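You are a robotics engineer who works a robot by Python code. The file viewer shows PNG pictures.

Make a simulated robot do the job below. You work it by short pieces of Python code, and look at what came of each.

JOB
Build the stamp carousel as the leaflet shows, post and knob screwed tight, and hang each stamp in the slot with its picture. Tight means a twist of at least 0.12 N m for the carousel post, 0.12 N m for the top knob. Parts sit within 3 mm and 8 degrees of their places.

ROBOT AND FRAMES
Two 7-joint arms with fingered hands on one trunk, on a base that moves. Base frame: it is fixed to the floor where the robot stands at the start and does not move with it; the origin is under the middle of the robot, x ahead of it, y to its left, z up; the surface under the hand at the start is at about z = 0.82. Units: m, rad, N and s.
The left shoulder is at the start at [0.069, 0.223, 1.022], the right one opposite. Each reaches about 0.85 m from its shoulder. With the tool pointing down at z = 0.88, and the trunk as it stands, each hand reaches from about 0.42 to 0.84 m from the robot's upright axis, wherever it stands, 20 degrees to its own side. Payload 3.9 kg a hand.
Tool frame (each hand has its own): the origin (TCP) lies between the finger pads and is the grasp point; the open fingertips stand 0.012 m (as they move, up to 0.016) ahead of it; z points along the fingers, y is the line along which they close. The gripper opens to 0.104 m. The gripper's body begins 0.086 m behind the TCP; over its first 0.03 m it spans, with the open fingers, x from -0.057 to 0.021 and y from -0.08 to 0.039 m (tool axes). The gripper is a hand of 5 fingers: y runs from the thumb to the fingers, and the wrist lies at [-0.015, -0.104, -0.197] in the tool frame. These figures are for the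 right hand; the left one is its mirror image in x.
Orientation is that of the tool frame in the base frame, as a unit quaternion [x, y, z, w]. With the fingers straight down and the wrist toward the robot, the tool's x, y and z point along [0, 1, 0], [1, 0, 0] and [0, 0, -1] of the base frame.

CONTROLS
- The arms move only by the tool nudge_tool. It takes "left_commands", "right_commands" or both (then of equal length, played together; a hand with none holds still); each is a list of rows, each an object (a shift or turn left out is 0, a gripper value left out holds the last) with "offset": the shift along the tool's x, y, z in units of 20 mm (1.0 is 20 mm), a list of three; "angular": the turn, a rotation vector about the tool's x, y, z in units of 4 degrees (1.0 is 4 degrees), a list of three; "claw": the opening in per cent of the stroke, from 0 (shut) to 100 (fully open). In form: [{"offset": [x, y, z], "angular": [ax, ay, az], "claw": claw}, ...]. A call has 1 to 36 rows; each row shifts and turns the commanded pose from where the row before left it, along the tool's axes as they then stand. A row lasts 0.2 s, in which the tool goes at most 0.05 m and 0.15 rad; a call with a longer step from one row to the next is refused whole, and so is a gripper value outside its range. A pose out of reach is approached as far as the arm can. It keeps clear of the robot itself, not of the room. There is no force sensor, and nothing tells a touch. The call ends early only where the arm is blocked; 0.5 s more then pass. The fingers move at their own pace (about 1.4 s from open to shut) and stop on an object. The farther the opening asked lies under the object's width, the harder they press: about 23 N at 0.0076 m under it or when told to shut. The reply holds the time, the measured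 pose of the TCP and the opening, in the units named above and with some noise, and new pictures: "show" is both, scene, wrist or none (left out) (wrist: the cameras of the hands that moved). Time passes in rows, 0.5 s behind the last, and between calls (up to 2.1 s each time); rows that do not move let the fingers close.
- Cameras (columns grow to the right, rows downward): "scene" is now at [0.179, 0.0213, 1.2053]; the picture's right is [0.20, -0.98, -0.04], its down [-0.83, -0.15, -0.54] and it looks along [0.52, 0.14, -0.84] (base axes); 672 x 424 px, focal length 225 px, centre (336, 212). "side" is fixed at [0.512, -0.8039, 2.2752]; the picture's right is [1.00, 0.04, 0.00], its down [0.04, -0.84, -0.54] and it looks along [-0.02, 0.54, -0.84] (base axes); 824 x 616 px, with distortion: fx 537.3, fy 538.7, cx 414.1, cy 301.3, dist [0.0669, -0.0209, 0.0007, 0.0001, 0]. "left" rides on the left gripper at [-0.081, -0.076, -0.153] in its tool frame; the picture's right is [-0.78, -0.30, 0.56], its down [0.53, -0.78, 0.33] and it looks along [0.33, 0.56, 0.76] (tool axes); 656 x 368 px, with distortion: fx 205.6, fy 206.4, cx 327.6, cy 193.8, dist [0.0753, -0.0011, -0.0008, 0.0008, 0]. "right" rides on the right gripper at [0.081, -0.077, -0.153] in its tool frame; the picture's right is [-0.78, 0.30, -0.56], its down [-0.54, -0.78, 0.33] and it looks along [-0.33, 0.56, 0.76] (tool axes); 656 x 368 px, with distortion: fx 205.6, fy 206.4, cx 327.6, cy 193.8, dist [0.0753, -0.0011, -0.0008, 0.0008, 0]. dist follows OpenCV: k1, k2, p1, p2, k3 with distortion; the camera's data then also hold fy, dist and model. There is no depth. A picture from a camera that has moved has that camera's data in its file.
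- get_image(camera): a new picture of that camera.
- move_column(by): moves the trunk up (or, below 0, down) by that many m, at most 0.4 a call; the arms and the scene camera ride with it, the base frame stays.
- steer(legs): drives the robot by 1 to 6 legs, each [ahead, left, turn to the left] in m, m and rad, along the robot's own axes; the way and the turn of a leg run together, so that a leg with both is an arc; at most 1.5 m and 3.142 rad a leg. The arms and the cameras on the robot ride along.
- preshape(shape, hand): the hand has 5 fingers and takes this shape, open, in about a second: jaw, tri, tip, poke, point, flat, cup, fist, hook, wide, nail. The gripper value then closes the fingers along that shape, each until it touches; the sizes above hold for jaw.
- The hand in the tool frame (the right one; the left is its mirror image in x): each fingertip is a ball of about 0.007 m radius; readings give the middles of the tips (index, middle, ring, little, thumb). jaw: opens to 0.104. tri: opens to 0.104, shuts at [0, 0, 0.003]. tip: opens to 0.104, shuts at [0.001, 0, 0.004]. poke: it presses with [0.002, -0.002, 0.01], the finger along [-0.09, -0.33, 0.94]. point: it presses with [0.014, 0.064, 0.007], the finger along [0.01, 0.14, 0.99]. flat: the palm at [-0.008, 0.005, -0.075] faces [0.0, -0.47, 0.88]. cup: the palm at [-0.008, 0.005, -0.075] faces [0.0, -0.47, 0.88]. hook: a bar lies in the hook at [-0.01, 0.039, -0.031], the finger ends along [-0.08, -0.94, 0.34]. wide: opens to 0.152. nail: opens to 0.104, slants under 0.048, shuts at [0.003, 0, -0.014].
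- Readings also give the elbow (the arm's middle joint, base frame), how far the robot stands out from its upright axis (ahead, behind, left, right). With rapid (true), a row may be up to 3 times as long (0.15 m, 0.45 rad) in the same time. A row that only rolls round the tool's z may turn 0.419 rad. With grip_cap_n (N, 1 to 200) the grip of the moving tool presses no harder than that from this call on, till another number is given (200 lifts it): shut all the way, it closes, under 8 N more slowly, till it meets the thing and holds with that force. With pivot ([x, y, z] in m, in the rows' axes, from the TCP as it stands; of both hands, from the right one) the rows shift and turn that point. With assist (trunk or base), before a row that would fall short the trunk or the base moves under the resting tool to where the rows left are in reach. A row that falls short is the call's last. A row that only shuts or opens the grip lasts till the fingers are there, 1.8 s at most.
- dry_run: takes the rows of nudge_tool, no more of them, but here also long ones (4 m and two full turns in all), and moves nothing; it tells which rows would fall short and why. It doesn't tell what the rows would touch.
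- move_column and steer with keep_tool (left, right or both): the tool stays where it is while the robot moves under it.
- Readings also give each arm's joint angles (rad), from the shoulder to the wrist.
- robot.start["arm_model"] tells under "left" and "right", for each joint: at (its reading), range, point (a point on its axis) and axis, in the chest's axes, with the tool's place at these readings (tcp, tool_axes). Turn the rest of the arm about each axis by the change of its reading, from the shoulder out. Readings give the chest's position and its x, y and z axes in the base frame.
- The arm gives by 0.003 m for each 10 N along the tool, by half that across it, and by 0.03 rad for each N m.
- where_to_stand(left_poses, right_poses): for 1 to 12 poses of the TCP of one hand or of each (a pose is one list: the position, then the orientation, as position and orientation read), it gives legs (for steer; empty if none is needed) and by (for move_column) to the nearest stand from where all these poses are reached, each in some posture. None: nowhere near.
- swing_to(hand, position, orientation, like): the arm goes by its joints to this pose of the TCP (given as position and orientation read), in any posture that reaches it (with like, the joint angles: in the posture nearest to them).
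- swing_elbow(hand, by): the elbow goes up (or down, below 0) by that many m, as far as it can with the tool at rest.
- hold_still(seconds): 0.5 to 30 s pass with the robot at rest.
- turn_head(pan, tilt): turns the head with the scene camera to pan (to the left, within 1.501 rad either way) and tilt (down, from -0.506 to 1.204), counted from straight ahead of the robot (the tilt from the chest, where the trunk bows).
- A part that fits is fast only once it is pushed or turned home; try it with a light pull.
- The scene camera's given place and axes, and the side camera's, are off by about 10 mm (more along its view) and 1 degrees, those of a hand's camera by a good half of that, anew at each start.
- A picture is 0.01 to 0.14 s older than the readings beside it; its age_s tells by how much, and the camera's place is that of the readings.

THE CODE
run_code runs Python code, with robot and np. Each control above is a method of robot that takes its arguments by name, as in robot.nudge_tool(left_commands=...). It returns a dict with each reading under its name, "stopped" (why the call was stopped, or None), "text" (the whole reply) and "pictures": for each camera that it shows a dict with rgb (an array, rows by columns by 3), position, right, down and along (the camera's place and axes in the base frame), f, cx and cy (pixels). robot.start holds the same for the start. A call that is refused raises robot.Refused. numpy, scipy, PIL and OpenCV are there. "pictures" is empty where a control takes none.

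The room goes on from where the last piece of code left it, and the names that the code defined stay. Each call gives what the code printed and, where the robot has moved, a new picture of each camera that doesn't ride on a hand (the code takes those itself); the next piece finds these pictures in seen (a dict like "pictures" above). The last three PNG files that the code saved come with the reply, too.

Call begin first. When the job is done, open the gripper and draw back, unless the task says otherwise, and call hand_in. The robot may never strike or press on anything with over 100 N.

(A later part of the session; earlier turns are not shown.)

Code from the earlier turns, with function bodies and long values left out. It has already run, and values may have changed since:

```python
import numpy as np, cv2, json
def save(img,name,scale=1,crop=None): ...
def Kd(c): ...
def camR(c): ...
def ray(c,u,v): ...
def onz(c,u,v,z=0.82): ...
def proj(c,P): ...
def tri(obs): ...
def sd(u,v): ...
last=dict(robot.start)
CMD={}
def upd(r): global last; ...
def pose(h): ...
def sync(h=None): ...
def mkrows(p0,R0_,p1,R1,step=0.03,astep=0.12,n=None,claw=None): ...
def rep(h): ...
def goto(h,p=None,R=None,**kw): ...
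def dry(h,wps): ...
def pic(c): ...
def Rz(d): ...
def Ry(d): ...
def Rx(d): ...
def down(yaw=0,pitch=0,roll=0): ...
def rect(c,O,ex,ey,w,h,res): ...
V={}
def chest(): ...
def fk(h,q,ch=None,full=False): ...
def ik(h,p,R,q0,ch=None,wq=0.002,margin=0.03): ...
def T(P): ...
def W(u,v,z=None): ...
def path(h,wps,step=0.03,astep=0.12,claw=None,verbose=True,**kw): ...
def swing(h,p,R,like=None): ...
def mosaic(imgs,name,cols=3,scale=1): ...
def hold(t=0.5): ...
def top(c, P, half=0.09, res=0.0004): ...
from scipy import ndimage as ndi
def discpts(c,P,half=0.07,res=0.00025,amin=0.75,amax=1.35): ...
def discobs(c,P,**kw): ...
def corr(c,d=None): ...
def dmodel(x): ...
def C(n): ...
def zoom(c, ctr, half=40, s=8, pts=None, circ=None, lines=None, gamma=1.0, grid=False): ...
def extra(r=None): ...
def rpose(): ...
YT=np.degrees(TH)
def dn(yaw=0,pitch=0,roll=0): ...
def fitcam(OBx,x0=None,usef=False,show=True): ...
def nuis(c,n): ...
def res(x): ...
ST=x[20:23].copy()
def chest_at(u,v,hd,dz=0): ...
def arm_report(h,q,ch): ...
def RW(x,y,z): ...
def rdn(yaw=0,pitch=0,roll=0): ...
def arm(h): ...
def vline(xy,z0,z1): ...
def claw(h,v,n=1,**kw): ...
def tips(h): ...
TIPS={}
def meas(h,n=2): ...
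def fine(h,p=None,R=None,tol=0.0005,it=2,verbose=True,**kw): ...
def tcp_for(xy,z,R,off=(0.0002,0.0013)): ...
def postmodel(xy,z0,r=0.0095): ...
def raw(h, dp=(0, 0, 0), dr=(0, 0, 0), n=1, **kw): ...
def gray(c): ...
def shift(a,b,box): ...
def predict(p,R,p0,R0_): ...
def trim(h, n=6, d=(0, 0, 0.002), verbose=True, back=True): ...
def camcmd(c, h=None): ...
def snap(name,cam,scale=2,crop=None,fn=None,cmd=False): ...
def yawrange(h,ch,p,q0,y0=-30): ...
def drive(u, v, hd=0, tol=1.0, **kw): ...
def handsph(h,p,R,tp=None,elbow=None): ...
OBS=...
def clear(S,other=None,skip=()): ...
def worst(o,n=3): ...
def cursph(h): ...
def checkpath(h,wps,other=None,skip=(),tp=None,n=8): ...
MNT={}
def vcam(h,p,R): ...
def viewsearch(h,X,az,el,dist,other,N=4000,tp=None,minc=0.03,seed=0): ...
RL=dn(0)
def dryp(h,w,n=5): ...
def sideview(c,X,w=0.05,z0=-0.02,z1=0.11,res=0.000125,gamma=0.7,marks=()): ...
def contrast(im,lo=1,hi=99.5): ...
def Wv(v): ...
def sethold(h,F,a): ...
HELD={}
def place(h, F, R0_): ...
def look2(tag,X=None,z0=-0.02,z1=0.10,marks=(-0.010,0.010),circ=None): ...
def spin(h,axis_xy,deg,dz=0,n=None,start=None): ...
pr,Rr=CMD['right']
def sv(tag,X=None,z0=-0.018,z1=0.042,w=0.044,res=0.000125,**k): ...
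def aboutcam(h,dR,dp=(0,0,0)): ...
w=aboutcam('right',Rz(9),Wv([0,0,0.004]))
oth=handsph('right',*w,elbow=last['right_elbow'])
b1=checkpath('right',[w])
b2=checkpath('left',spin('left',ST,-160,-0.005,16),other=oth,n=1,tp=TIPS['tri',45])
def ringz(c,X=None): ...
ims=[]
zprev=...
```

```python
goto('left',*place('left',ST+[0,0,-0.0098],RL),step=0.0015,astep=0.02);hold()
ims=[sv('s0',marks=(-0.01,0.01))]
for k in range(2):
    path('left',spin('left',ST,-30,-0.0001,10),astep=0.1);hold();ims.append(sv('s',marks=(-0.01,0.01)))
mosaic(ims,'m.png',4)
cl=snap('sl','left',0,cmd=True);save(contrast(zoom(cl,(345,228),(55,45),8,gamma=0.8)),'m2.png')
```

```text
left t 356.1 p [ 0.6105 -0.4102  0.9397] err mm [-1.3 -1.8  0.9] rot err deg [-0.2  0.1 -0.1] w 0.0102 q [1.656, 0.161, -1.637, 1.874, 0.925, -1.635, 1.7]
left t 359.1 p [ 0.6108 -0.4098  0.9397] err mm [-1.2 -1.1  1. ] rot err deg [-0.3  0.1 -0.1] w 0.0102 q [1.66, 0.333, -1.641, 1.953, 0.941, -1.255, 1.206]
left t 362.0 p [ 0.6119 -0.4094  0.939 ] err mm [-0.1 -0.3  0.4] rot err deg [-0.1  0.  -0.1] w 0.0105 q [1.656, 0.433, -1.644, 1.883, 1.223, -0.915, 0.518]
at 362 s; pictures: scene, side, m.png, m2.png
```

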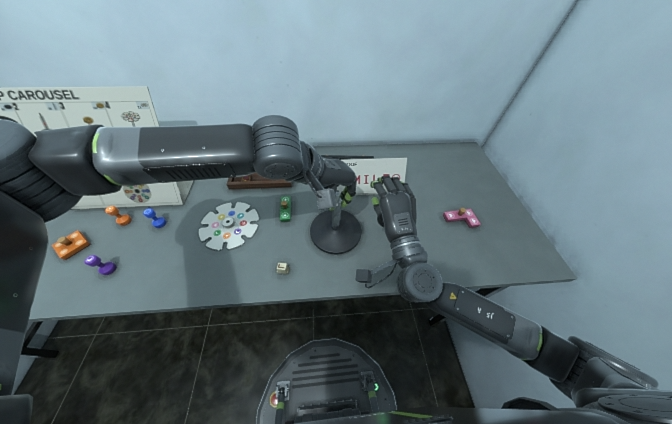

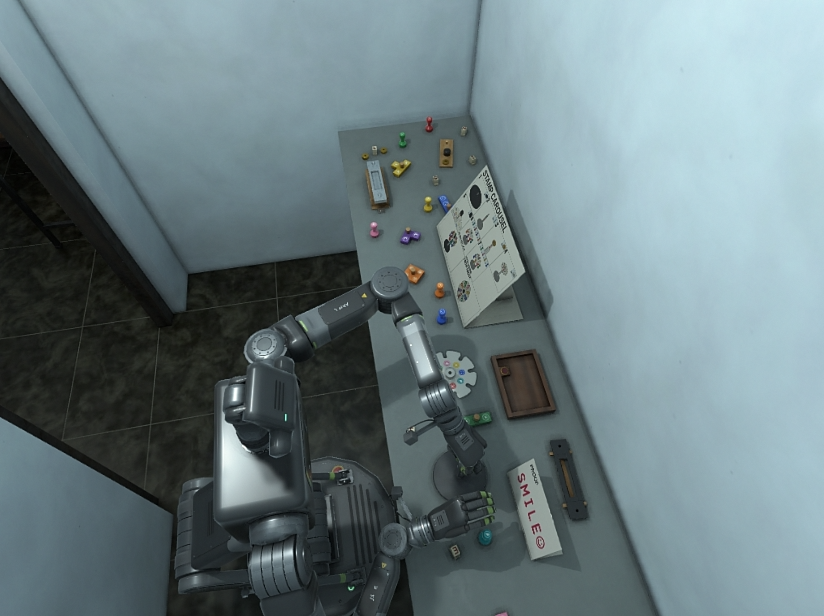

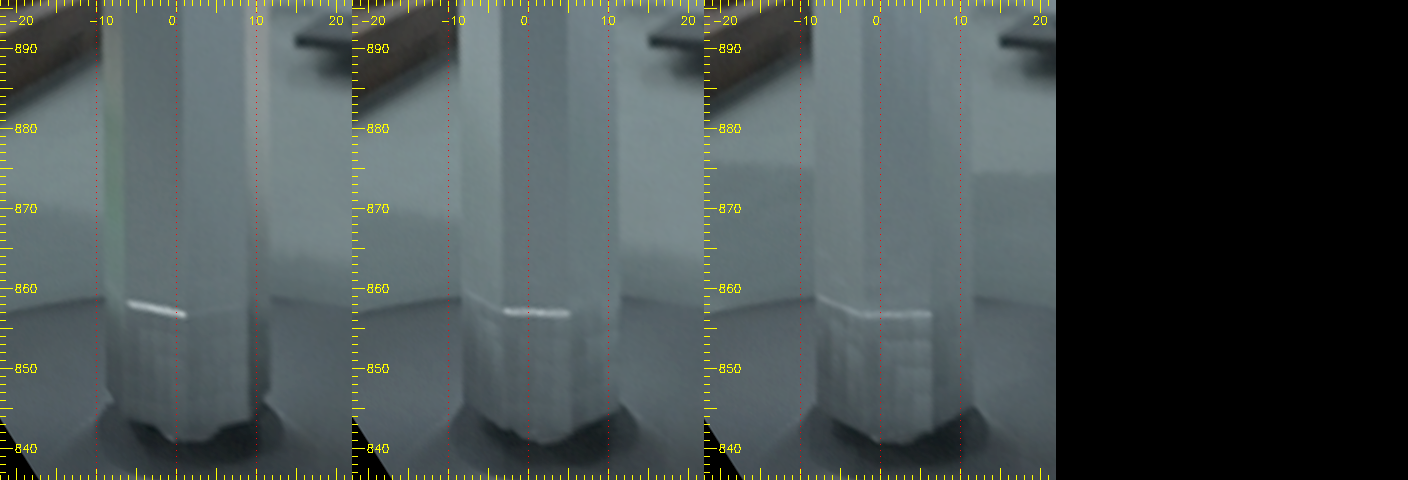

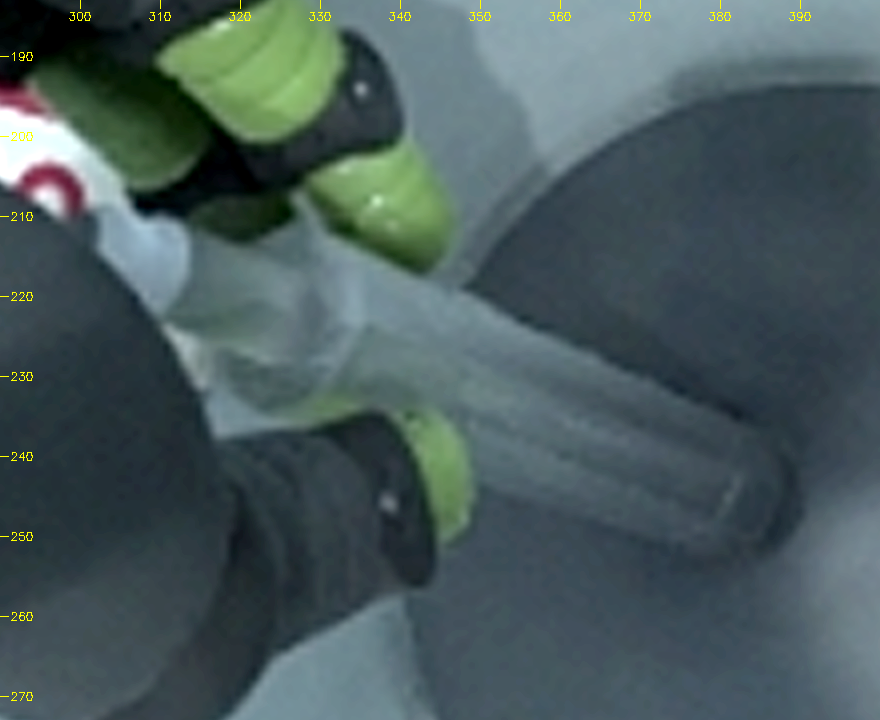

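```python
ims=[]
path('left',spin('left',ST,-45,-0.0006,12),astep=0.1);hold();ims.append(sv('s',marks=(-0.01,0.01)))
path('left',spin('left',ST,-50,-0.0004,13),astep=0.1);hold();ims.append(sv('s',marks=(-0.01,0.01)))
raw('left',(0,0,0.004),n=4);hold();rep('left');ims.append(sv('s',marks=(-0.01,0.01)))
raw('left',(0,0,-0.002),n=2);hold();rep('left');ims.append(sv('s',marks=(-0.01,0.01)))
mosaic(ims,'m.png',4)
```

```text
left t 365.2 p [ 0.6111 -0.4088  0.9396] err mm [-0.5  0.7  1.6] rot err deg [-0.4 -0.  -0.2] w 0.0105 q [1.546, 0.372, -1.492, 1.552, 1.913, -1.072, -0.778]
left t 368.7 p [ 0.6124 -0.4086  0.9395] err mm [1.3 0.9 1.9] rot err deg [-0.5  0.   0.1] w 0.0104 q [1.543, 0.077, -1.447, 1.065, 2.114, -1.676, -1.686]
left t 370.6 p [ 0.6117 -0.4088  0.9397] err mm [ 0.6  0.7 -1.9] rot err deg [-0.4  0.1  0.1] w 0.0101 q [1.545, 0.079, -1.445, 1.068, 2.112, -1.677, -1.682]
left t 371.6 p [ 0.6117 -0.4088  0.9395] err mm [ 0.6  0.7 -0.1] rot err deg [-0.5  0.1  0.1] w 0.0101 q [1.543, 0.079, -1.443, 1.066, 2.11, -1.677, -1.684]
at 372 s; pictures: scene, side, m.png
```

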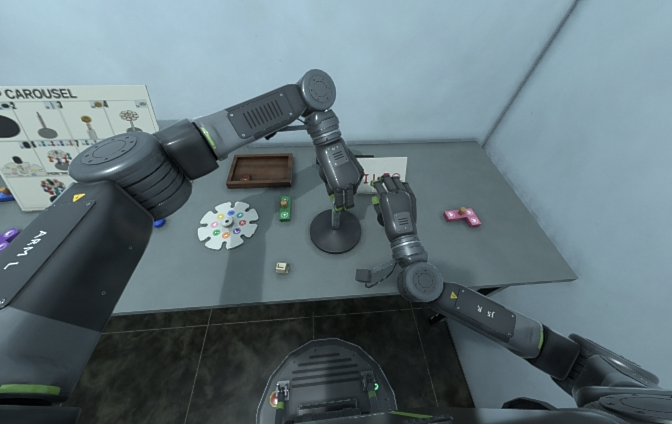

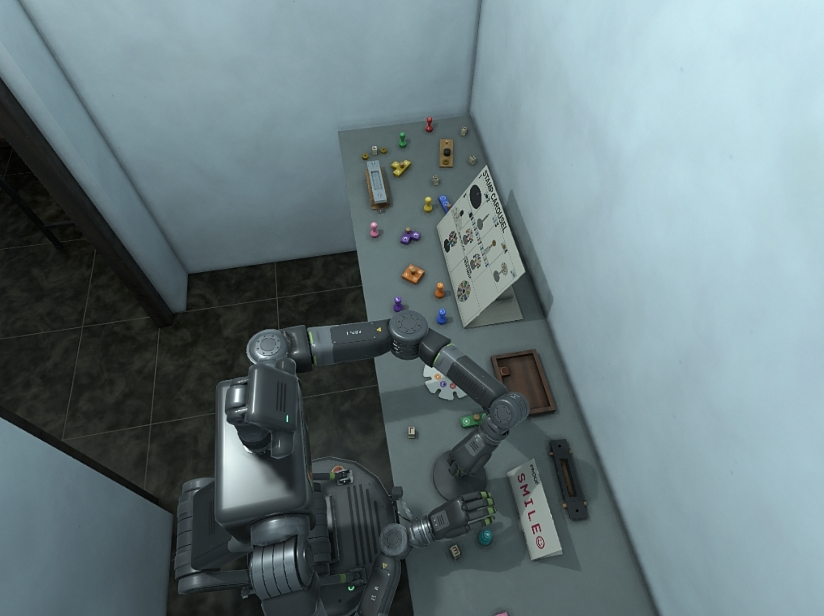

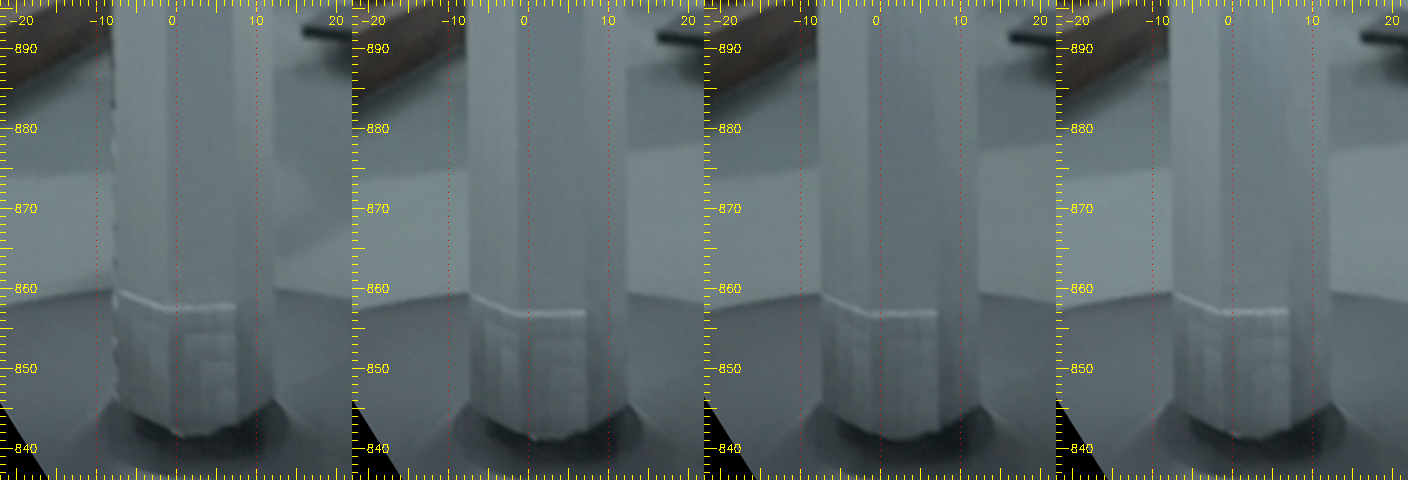

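```python
print(HELD)
def yawof(R): y=R[:,1];return np.degrees(np.arctan2(y[1],y[0]))-YT
print(yawof(CMD['left'][1]))
claw('left',42);print(last['left_gripper_width']);ims=[sv('s',z1=0.11,res=0.0002,marks=(-0.01,0.01))]
OFF=(0,-0.0005);ZG=0.938
w=[(tcp_for(ST,ZG,dn(y),OFF),dn(y)) for y in np.arange(-155,25.1,7.5)]
b=checkpath('left',w,n=1)
if min(b.values())>0.015:
    path('left',w,astep=0.14);hold();ims.append(sv('s',z1=0.11,res=0.0002,marks=(-0.01,0.01)))
cl=snap('sl','left',0,cmd=True);ims.append(contrast(zoom(cl,(345,228),(55,40),8,gamma=0.8,circ=postmodel(ST,0.8475,0.0105))))
save(np.hstack([i[:640] for i in ims]),'m.png')
```

```text
{'left': (array([-0.0043, -0.0027,  0.0945]), array([ 0.042 ,  0.022 , -0.9989]))}
-155.02643248808351
0.0434
check left [('other', 0.023), ('stud', 0.073), ('card1', 0.087), ('base', 0.089)] ik 0.0 q [ 1.75  0.05 -1.71  1.76  1.11 -1.76  2.12]
left t 378.8 p [ 0.6134 -0.4081  0.9395] err mm [1.7 0.5 1.5] rot err deg [-0.4  0.  -0.4] w 0.0432 q [1.719, 0.052, -1.691, 1.751, 1.089, -1.773, 2.1]
at 379 s; pictures: scene, side, m.png
```

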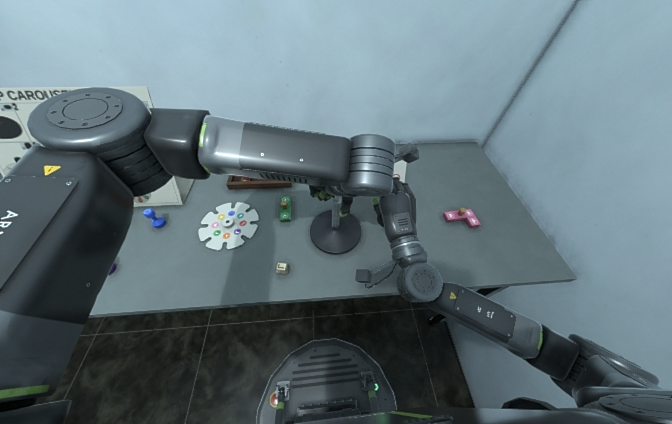

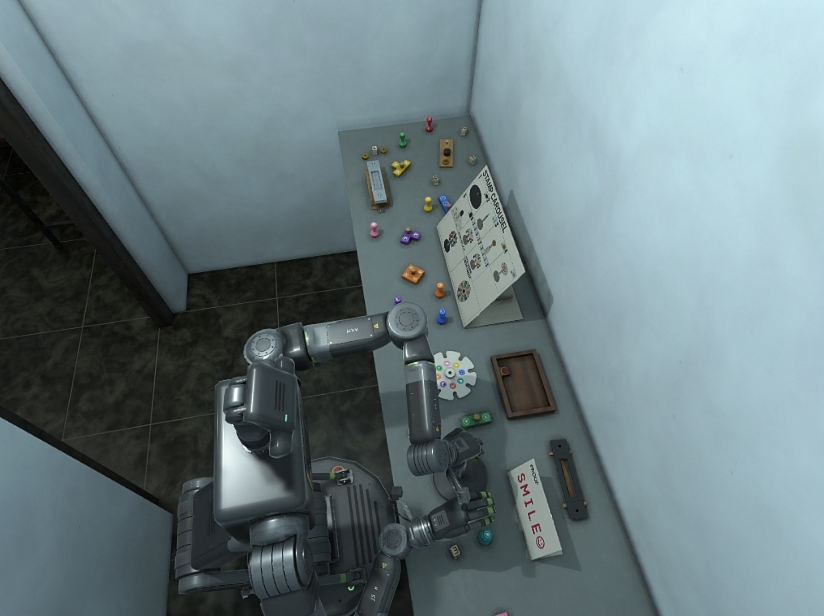

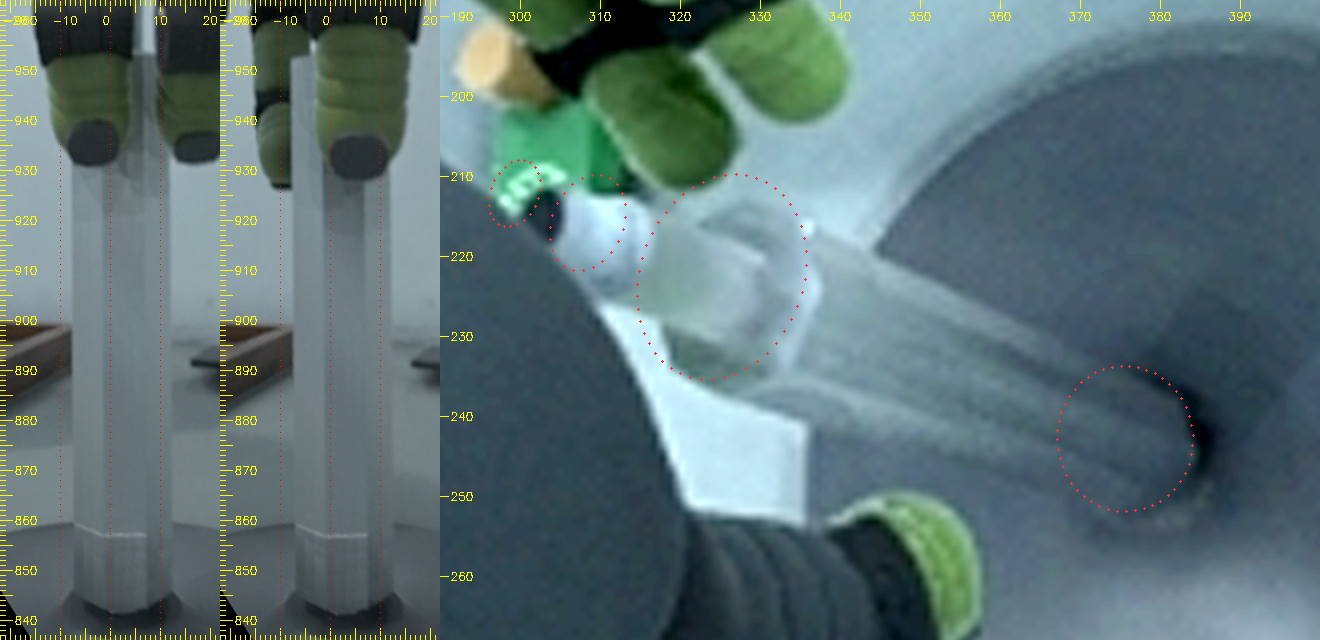

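```python
def stroke(xy,zg,y0=25,y1=-155,cap=10,dz=-0.001,off=None,opn=42,back=True,step=6,after=None):
    off=OFF if off is None else off
    goto('left',tcp_for(xy,zg,dn(y0),off),dn(y0),verbose=False)
    claw('left',0,grip_cap_n=min(cap,6));hold(0.5)
    if cap>6: claw('left',0,grip_cap_n=cap)
    w0=last['left_gripper_width'];t0=tips('left')[[0,1,4]]
    path('left',spin('left',xy,y1-y0,dz,int(abs(y1-y0)/step)),astep=0.14,verbose=False)
    print('w',w0,last['left_gripper_width'],'tips',(t0[:,:2]*1000).round().tolist(),(tips('left')[[0,1,4],:2]*1000).round().tolist());rep('left')
    if after: after()
    if back:
        claw('left',opn)
        path('left',[(tcp_for(xy,zg,dn(y),off),dn(y)) for y in np.linspace(y1,y0,int(abs(y1-y0)/7.5)+1)],astep=0.14,verbose=False)
trim('left',6)
ims=[sv('s',marks=(-0.01,0.01))]
for k in range(2):
    stroke(ST,0.938);hold();ims.append(sv('s',marks=(-0.01,0.01)))
mosaic(ims,'m.png',4)
```

```text
trim left [1.2 1.3 1.1] [-0.31  0.15 -0.45] sd [0.8 0.7 0.2]
w 0.0109 0.0114 tips [[-8.0, 12.0], [10.0, 12.0], [0.0, -16.0]] [[-8.0, 12.0], [9.0, 12.0], [0.0, -16.0]]
left t 392.7 p [ 0.6113 -0.4102  0.9371] err mm [ 0.4 -1.   0.1] rot err deg [-0.1  0.   0.4] w 0.0114 q [1.564, 0.052, -1.491, 1.047, 2.119, -1.679, -1.662]
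w 0.0131 0.0138 tips [[-10.0, 12.0], [8.0, 12.0], [0.0, -16.0]] [[-10.0, 11.0], [10.0, 11.0], [-1.0, -17.0]]
left t 410.3 p [ 0.6107 -0.4107  0.938 ] err mm [-0.2 -1.5  1. ] rot err deg [ 0.1 -0.   0.3] w 0.0138 q [1.581, 0.052, -1.52, 1.051, 2.143, -1.662, -1.665]
at 418 s; pictures: scene, side, m.png
```

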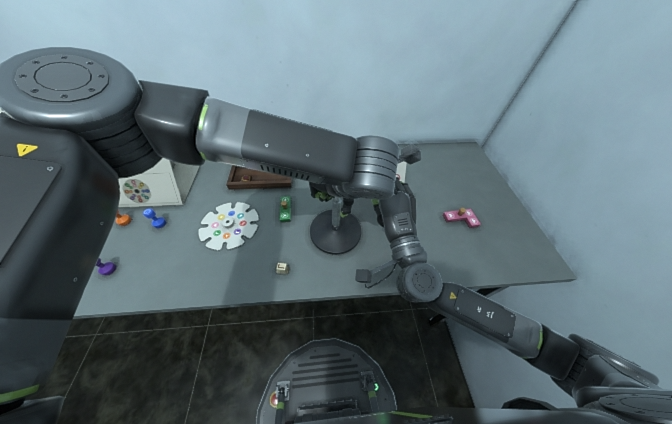

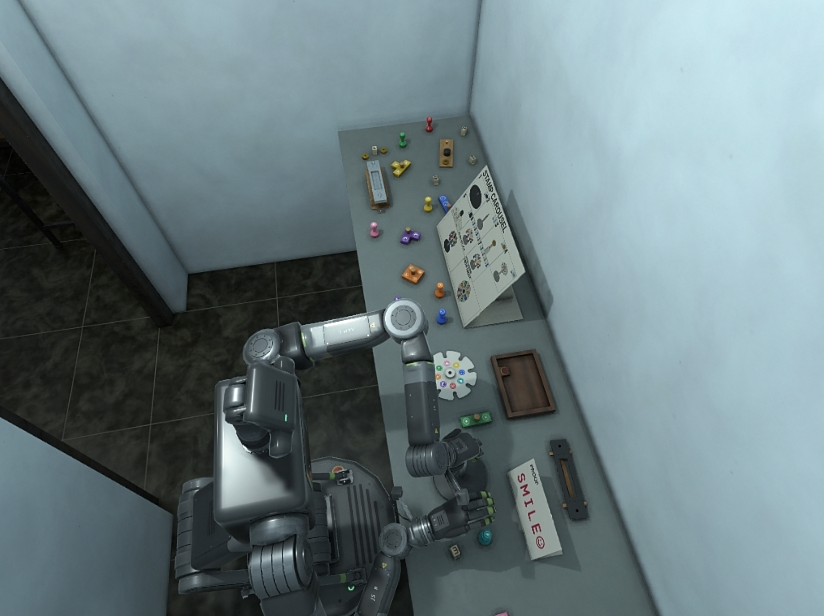

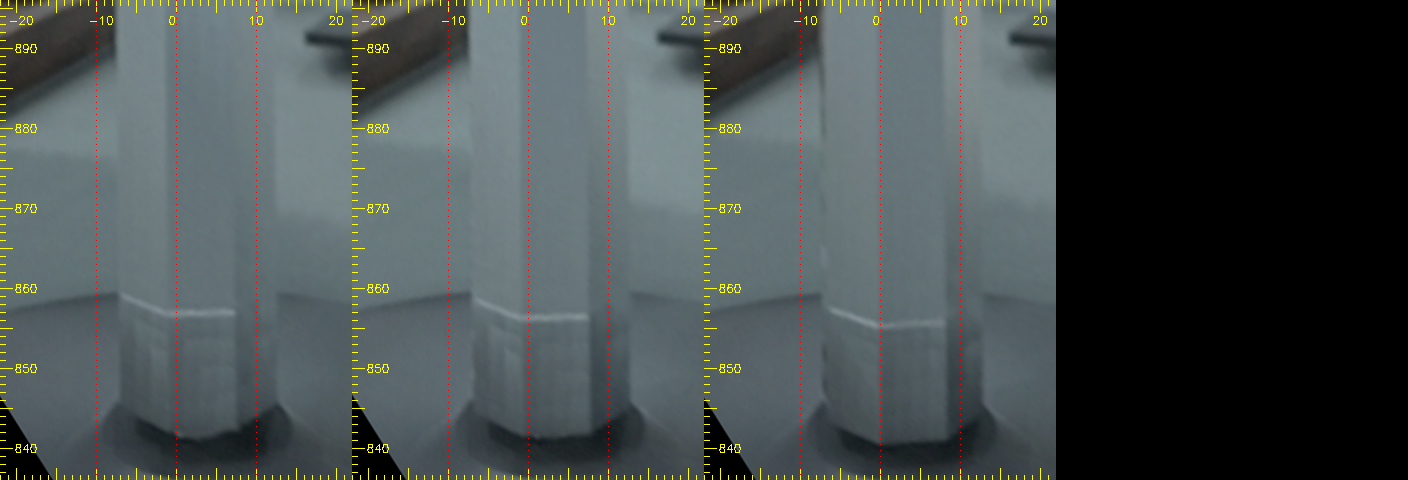

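```python
ims=[]
for k in range(3):
    stroke(ST,0.937);hold();ims.append(sv('s',marks=(-0.01,0.01)))
mosaic(ims,'m.png',4)
```

```text
w 0.0117 0.0114 tips [[-8.0, 12.0], [8.0, 12.0], [0.0, -16.0]] [[-9.0, 12.0], [7.0, 12.0], [-1.0, -17.0]]
left t 428.2 p [ 0.6105 -0.4104  0.9381] err mm [-0.4 -1.2  2.1] rot err deg [-0.3  0.1  0.3] w 0.0114 q [1.592, 0.054, -1.534, 1.049, 2.168, -1.658, -1.676]
w 0.0132 0.0133 tips [[-10.0, 12.0], [9.0, 13.0], [1.0, -16.0]] [[-8.0, 10.0], [9.0, 11.0], [-1.0, -18.0]]
left t 445.8 p [ 0.6102 -0.4099  0.9387] err mm [-0.7 -0.7  2.7] rot err deg [-0.  -0.1  0.2] w 0.0133 q [1.606, 0.052, -1.567, 1.049, 2.189, -1.644, -1.686]
w 0.0155 0.0134 tips [[-8.0, 13.0], [9.0, 13.0], [0.0, -16.0]] [[-8.0, 12.0], [9.0, 11.0], [-0.0, -17.0]]
left t 464.0 p [ 0.6108 -0.4097  0.941 ] err mm [-0.1 -0.5  5. ] rot err deg [-0.2  0.2  0.5] w 0.0134 q [1.628, 0.051, -1.593, 1.047, 2.222, -1.635, -1.691]
at 472 s; pictures: scene, side, m.png
```

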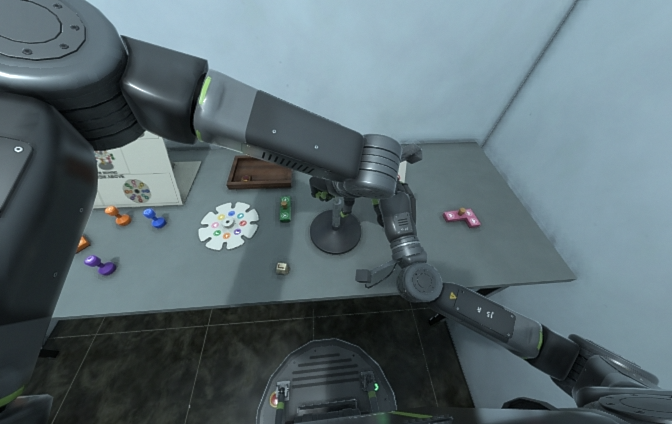

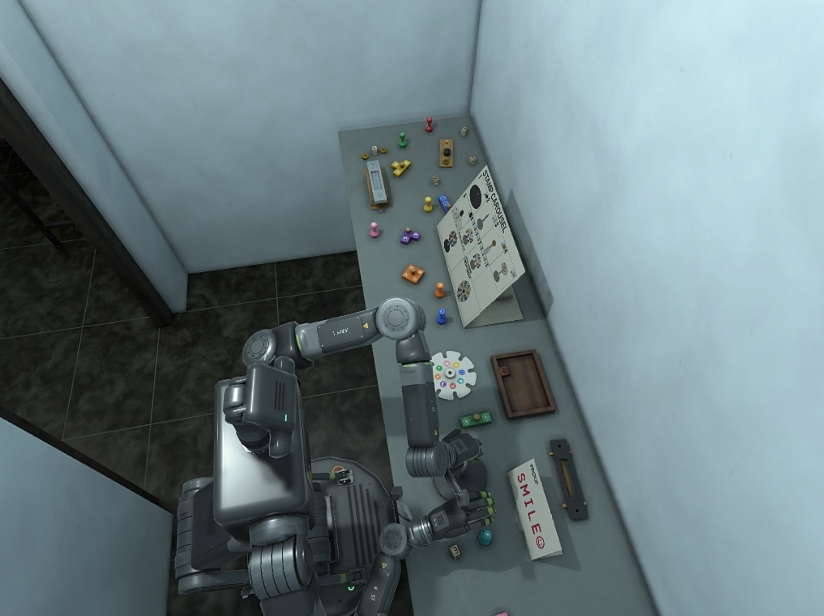

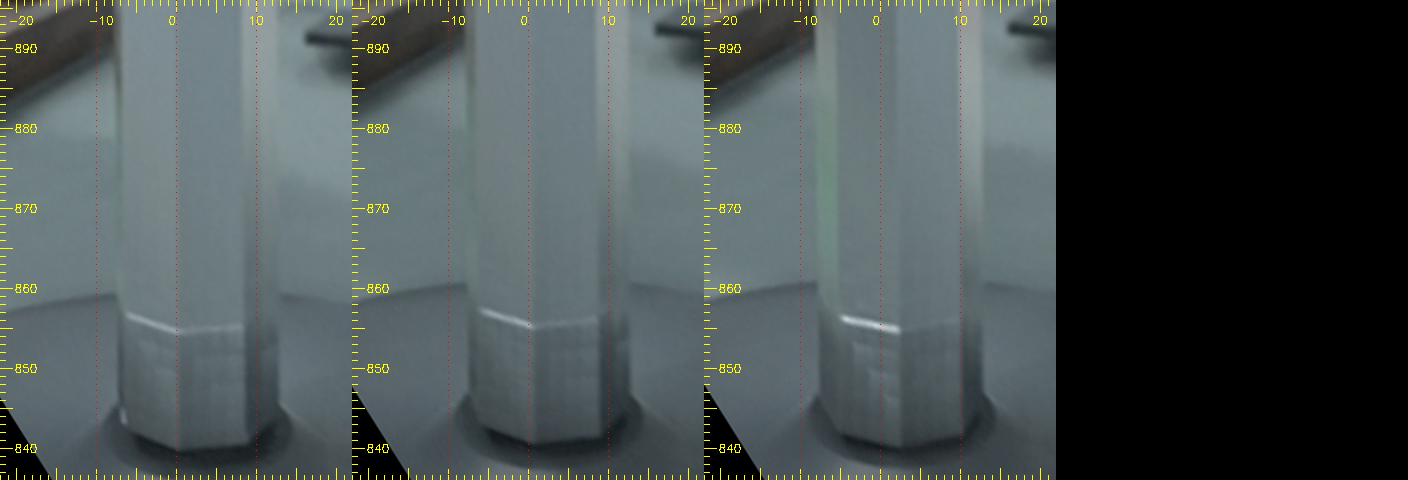

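```python
upd(robot.swing_elbow(hand='left',by=-0.06));print(extra());rep('left');arm('left')
trim('left',6)
goto('left',tcp_for(ST,0.936,dn(25),OFF),dn(25))
claw('left',0,grip_cap_n=6);hold(0.5);claw('left',0,grip_cap_n=10)
ims=[sv('s',marks=(-0.01,0.01),z1=0.022,w=0.036)]
for k in range(9):
    path('left',spin('left',ST,-20,-0.0001,4),astep=0.14,verbose=False);ims.append(sv('s',marks=(-0.01,0.01),z1=0.022,w=0.036))
    print(k,last['left_gripper_width'],(tips('left')[[0,1,4],:2]*1000).round().tolist())
rep('left');claw('left',42)
mosaic(ims,'m.png',5)
```

```text
[]
left t 472.7 p [ 0.611  -0.4107  0.9417] err mm [-0.7 -2.1  4.7] rot err deg [ 0.4 -0.   0.2] w 0.0428 q [1.801, 0.021, -1.775, 1.74, 1.169, -1.709, 2.149]
left elbow [ 0.409 -0.278  1.206] out [0.495, 0.385, 0.279, 0.519]
trim left [-0.6 -2.   4.8] [ 0.36 -0.05  0.22] sd [0.7 0.7 1. ]
left t 478.6 p [ 0.6112 -0.4098  0.9355] err mm [-0.5 -1.2 -0.5] rot err deg [0.  0.  0.2] w 0.0428 q [1.789, 0.028, -1.78, 1.744, 1.155, -1.698, 2.152]
0 0.0106 [[-10.0, 11.0], [9.0, 12.0], [-1.0, -16.0]]
1 0.0113 [[-10.0, 12.0], [9.0, 12.0], [-1.0, -16.0]]
2 0.0103 [[-10.0, 12.0], [9.0, 12.0], [1.0, -16.0]]
3 0.0103 [[-10.0, 12.0], [9.0, 12.0], [1.0, -16.0]]
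4 0.0113 [[-9.0, 11.0], [9.0, 13.0], [1.0, -16.0]]
5 0.0113 [[-9.0, 11.0], [9.0, 13.0], [1.0, -16.0]]
6 0.0116 [[-9.0, 11.0], [9.0, 13.0], [1.0, -16.0]]
7 0.0116 [[-9.0, 11.0], [9.0, 13.0], [1.0, -16.0]]
8 0.0117 [[-9.0, 11.0], [8.0, 12.0], [-1.0, -17.0]]
left t 492.4 p [ 0.6113 -0.4093  0.9348] err mm [ 0.4 -0.1 -0.3] rot err deg [-0.2 -0.1 -0.3] w 0.0117 q [1.571, 0.052, -1.515, 1.042, 2.136, -1.67, -1.684]
at 494 s; pictures: scene, side, m.png
```

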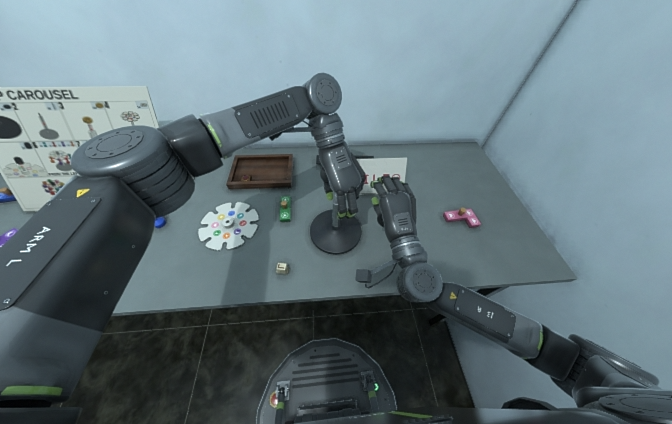

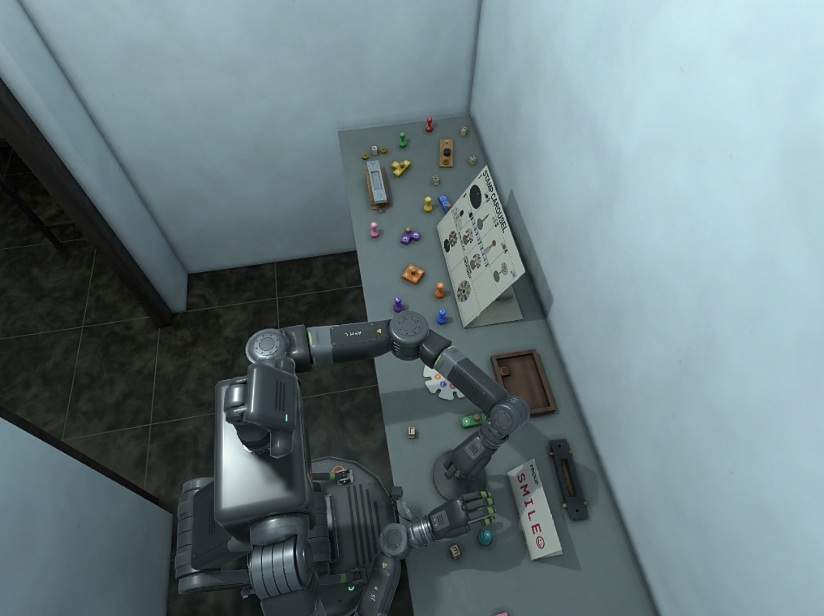

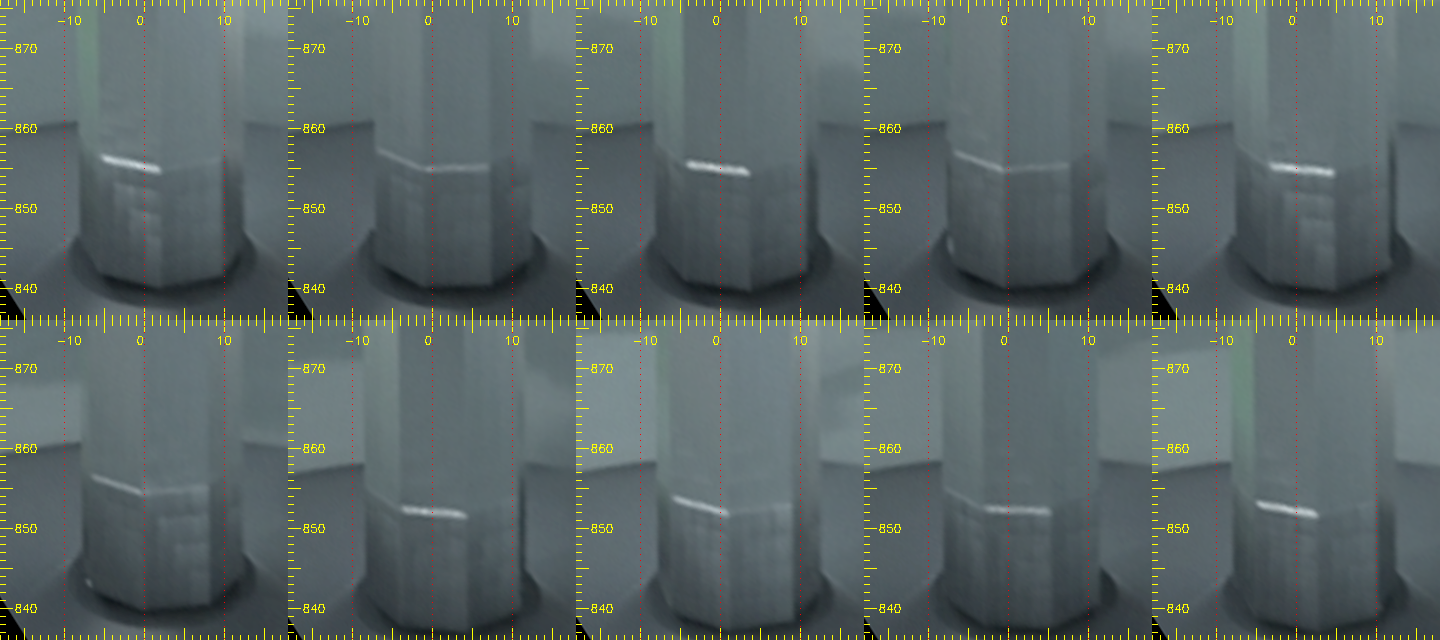

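```python
path('left',[(tcp_for(ST,0.936,dn(y),OFF),dn(y)) for y in np.linspace(-155,-65,13)],astep=0.14)
wr=[(W(0.53,-0.69,0.97),dn(5,50)),(W(0.47,-0.70,0.98),dn(20,20))]
b=checkpath('right',wr)
if min(b.values())>0.02 and dryp('right',wr):
    path('right',wr,step=0.02,astep=0.08);arm('right')
    upd(robot.preshape(shape='flat',hand='right'));hold(1);print(tips('right')*1000,last['right_gripper_width'])
    snap('fl','right',2)
```

```text
left t 497.2 p [ 0.613  -0.4099  0.9366] err mm [ 1.4 -0.6  0.6] rot err deg [-0.2 -0.2  0. ] w 0.0443 q [1.834, 0.407, -1.845, 1.822, 1.482, -0.714, 0.365]
check right [('other', 0.037), ('teal', 0.05), ('table', 0.057), ('dieE', 0.074)] ik 0.0091 q [ 0.37  0.84 -0.11  2.48  0.78 -1.4   0.47]
every row is in reach
right t 500.1 p [ 0.6217 -0.57    0.9795] err mm [ 0.3 -0.1 -0.5] rot err deg [ 0.1 -0.  -0.1] w 0.027 q [0.759, 1.314, -0.71, 2.498, 0.73, -1.018, 0.899]
right elbow [ 0.161 -1.024  1.088] out [0.506, 0.386, 0.399, 0.61]
[[ 12.3  96.1 -24.3]
 [-11.  106.3 -19.5]
 [-33.   97.7 -23.8]
 [-55.7  75.7 -36.7]
 [ 41.1  57.4 -46.6]] 0.0
at 502 s; pictures: scene, side, fl.png
```

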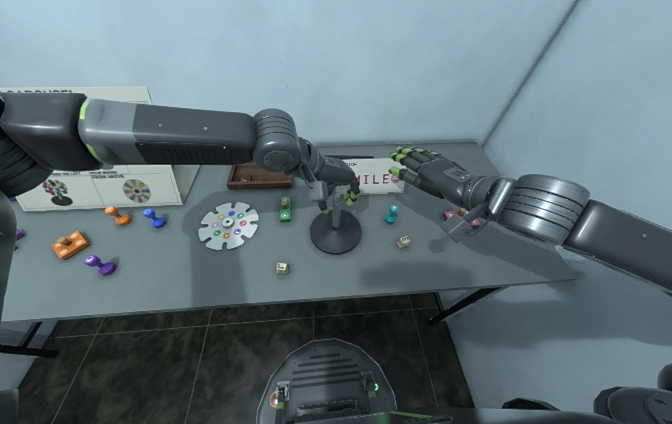

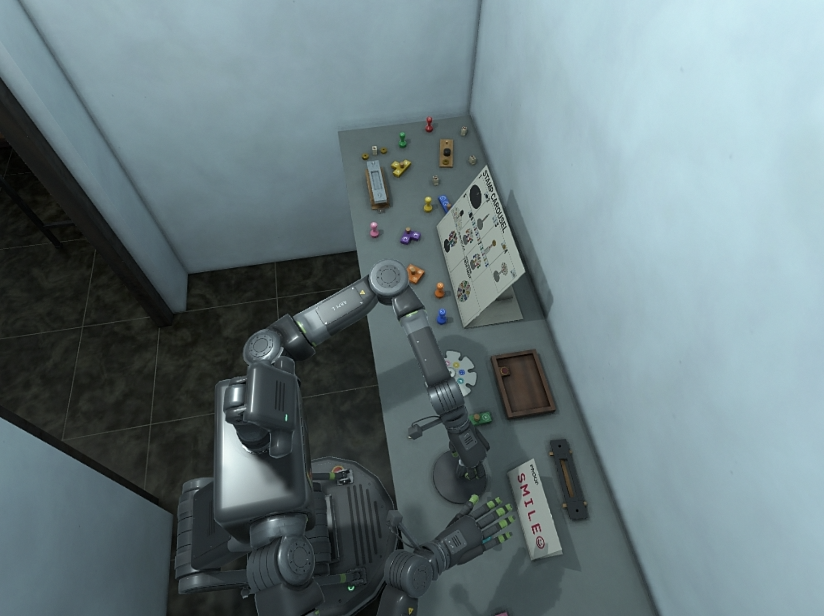

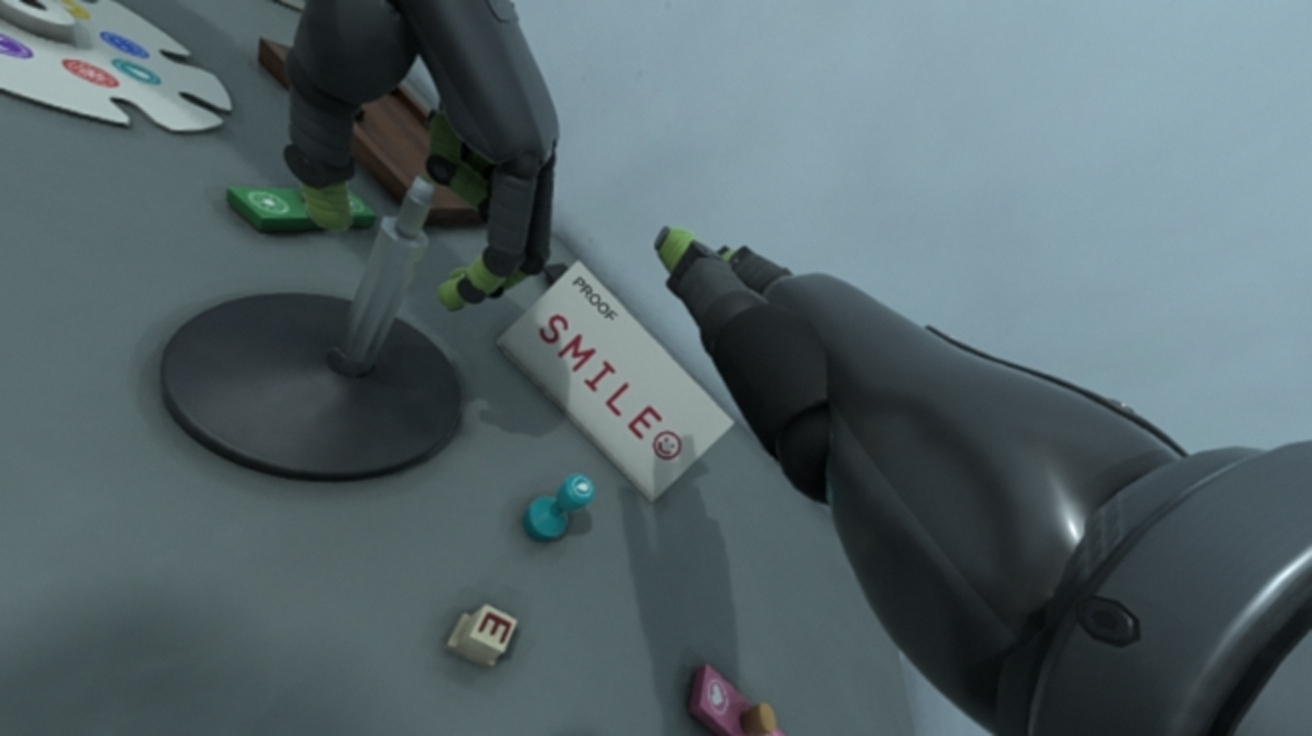

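```python
OBS['stud']=(0.498,-0.541,0.012,0.98)
tpf=tips('right').copy()
def holdpose(yaw,pitch,r,z):
    R=dn(yaw,pitch);tip=np.r_[ST[:2],z]-r*Rz(YT+yaw)[:,0];return tip-R@tpf[1],R
hp=holdpose(42,10,0.042,0.852)
for t in tpf: P=hp[0]+hp[1]@t;print(np.linalg.norm(P[:2]-ST[:2]).round(3),P[2].round(3))
wr=[holdpose(42,10,0.085,0.93),holdpose(42,10,0.055,0.88),hp]
checkpath('right',wr,skip=('base',));dryp('right',wr)
oth=handsph('right',*holdpose(42,10,0.042,0.838))
checkpath('left',spin('left',ST,90,0,9)+spin('left',ST,-90,0,9),other=oth,n=1,skip=('stud',))
c=C('fl');save(zoom(c,np.r_[ST[:2],0.84],(90,70),6,gamma=0.6,circ=[(np.r_[ST[:2],0.82],0.07),(np.r_[ST[:2],0.827],0.07)]),'m.png')
print(T(tri([(c,576/2,487/2),(C('b1') if 0 else corr(dict(V['b1'],cam='right')),806/2,563/2)])[0]))
```

```text
0.058 0.855
0.042 0.852
0.056 0.855
0.087 0.864
0.108 0.87
check right [('stud', 0.023), ('table', 0.025), ('other', 0.033), ('dieE', 0.057)] ik 0.0391 q [-0.09 -0.34  0.26  2.43  0.44 -1.76 -0.93]
right hand would fall short: row 1, 2, 3, 4, 5 (row 1: joint 4 at its end (1 is at the shoulder); short by 0.016 m and 0.035 rad; another posture of the arm reaches the last pose; with assist the robot looks for a place from which the rows are in reach)
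check left [('other', 0.063), ('card1', 0.086), ('base', 0.086), ('table', 0.104)] ik 0.0001 q [ 1.64  0.05 -1.65  1.04  2.26 -1.61 -1.73]
[ 0.5234 -0.6965  0.872 ]
at 502 s; pictures: scene, side, m.png
```

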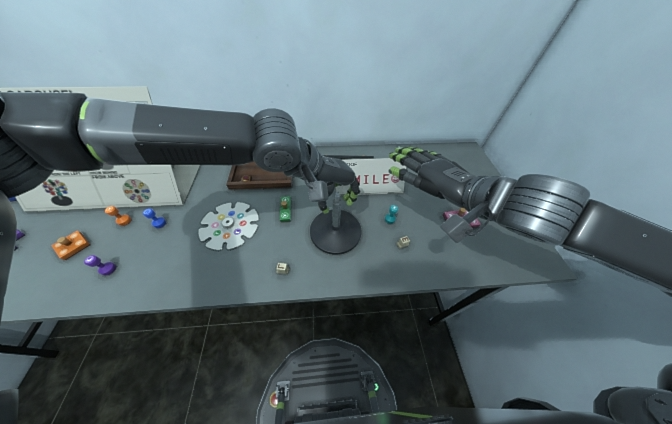

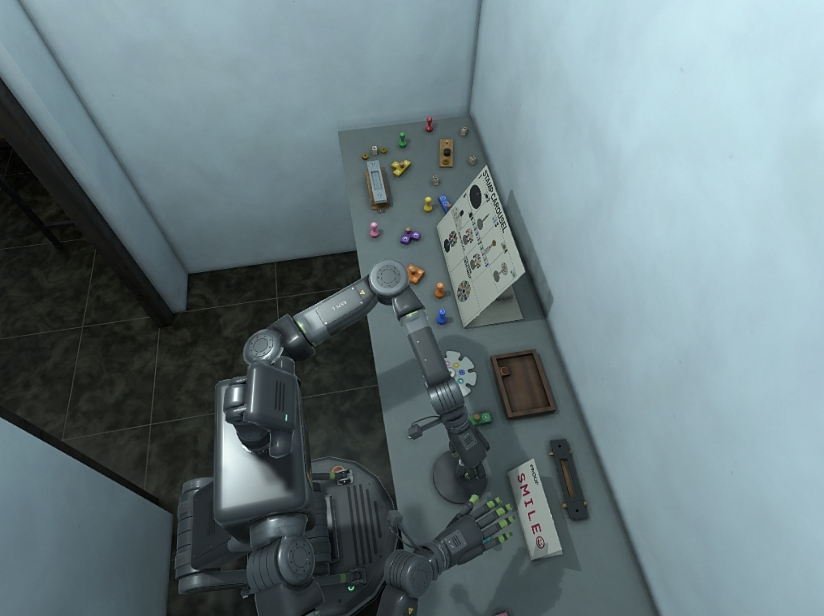

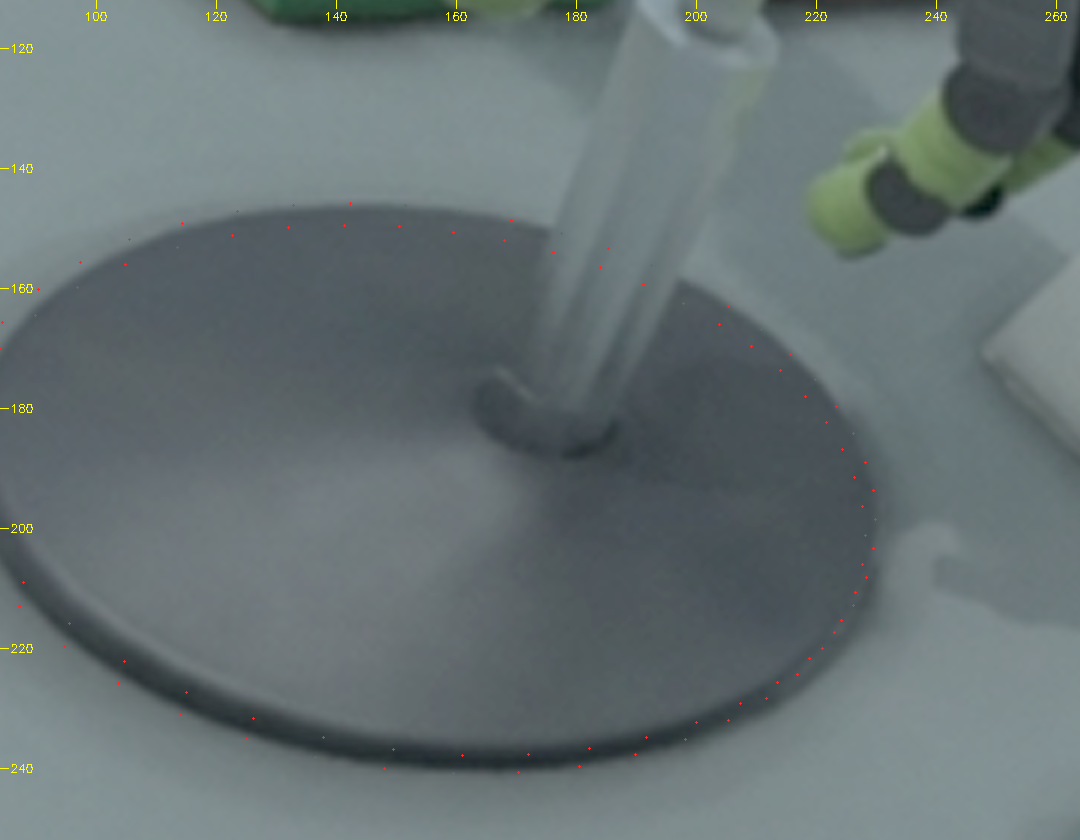

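```python
OBS['teal']=(0.5234,-0.6965,0.016,0.873)
for yaw,pit in((50,5),(55,5),(60,3)):
    hp=holdpose(yaw,pit,0.042,0.852)
    wr=[holdpose(yaw+8,pit,0.075,0.93),holdpose(yaw+3,pit,0.05,0.88),hp]
    b=checkpath('right',wr+[holdpose(yaw,pit,0.042,0.838)],skip=('base',));dryp('right',wr);print(b['dieE'],b['teal'])
```

```text
check right [('table', 0.011), ('stud', 0.023), ('other', 0.029), ('dieE', 0.044)] ik 0.0001 q [ 0.56  1.14 -0.99  2.33  0.82 -0.82  0.27]
every row is in reach
0.04390662410923327 0.0537159666149457
check right [('table', 0.011), ('stud', 0.023), ('other', 0.029), ('dieE', 0.04)] ik 0.0001 q [ 0.6   1.16 -0.99  2.26  1.   -0.77  0.06]
every row is in reach
0.04024008599833121 0.049343931659403775
check right [('table', 0.011), ('stud', 0.023), ('other', 0.028), ('dieE', 0.043)] ik 0.0001 q [ 0.67  1.15 -0.99  2.2   1.17 -0.82 -0.13]
every row is in reach
0.0426743095971495 0.042848979840355905
at 502 s; pictures: scene, side
```

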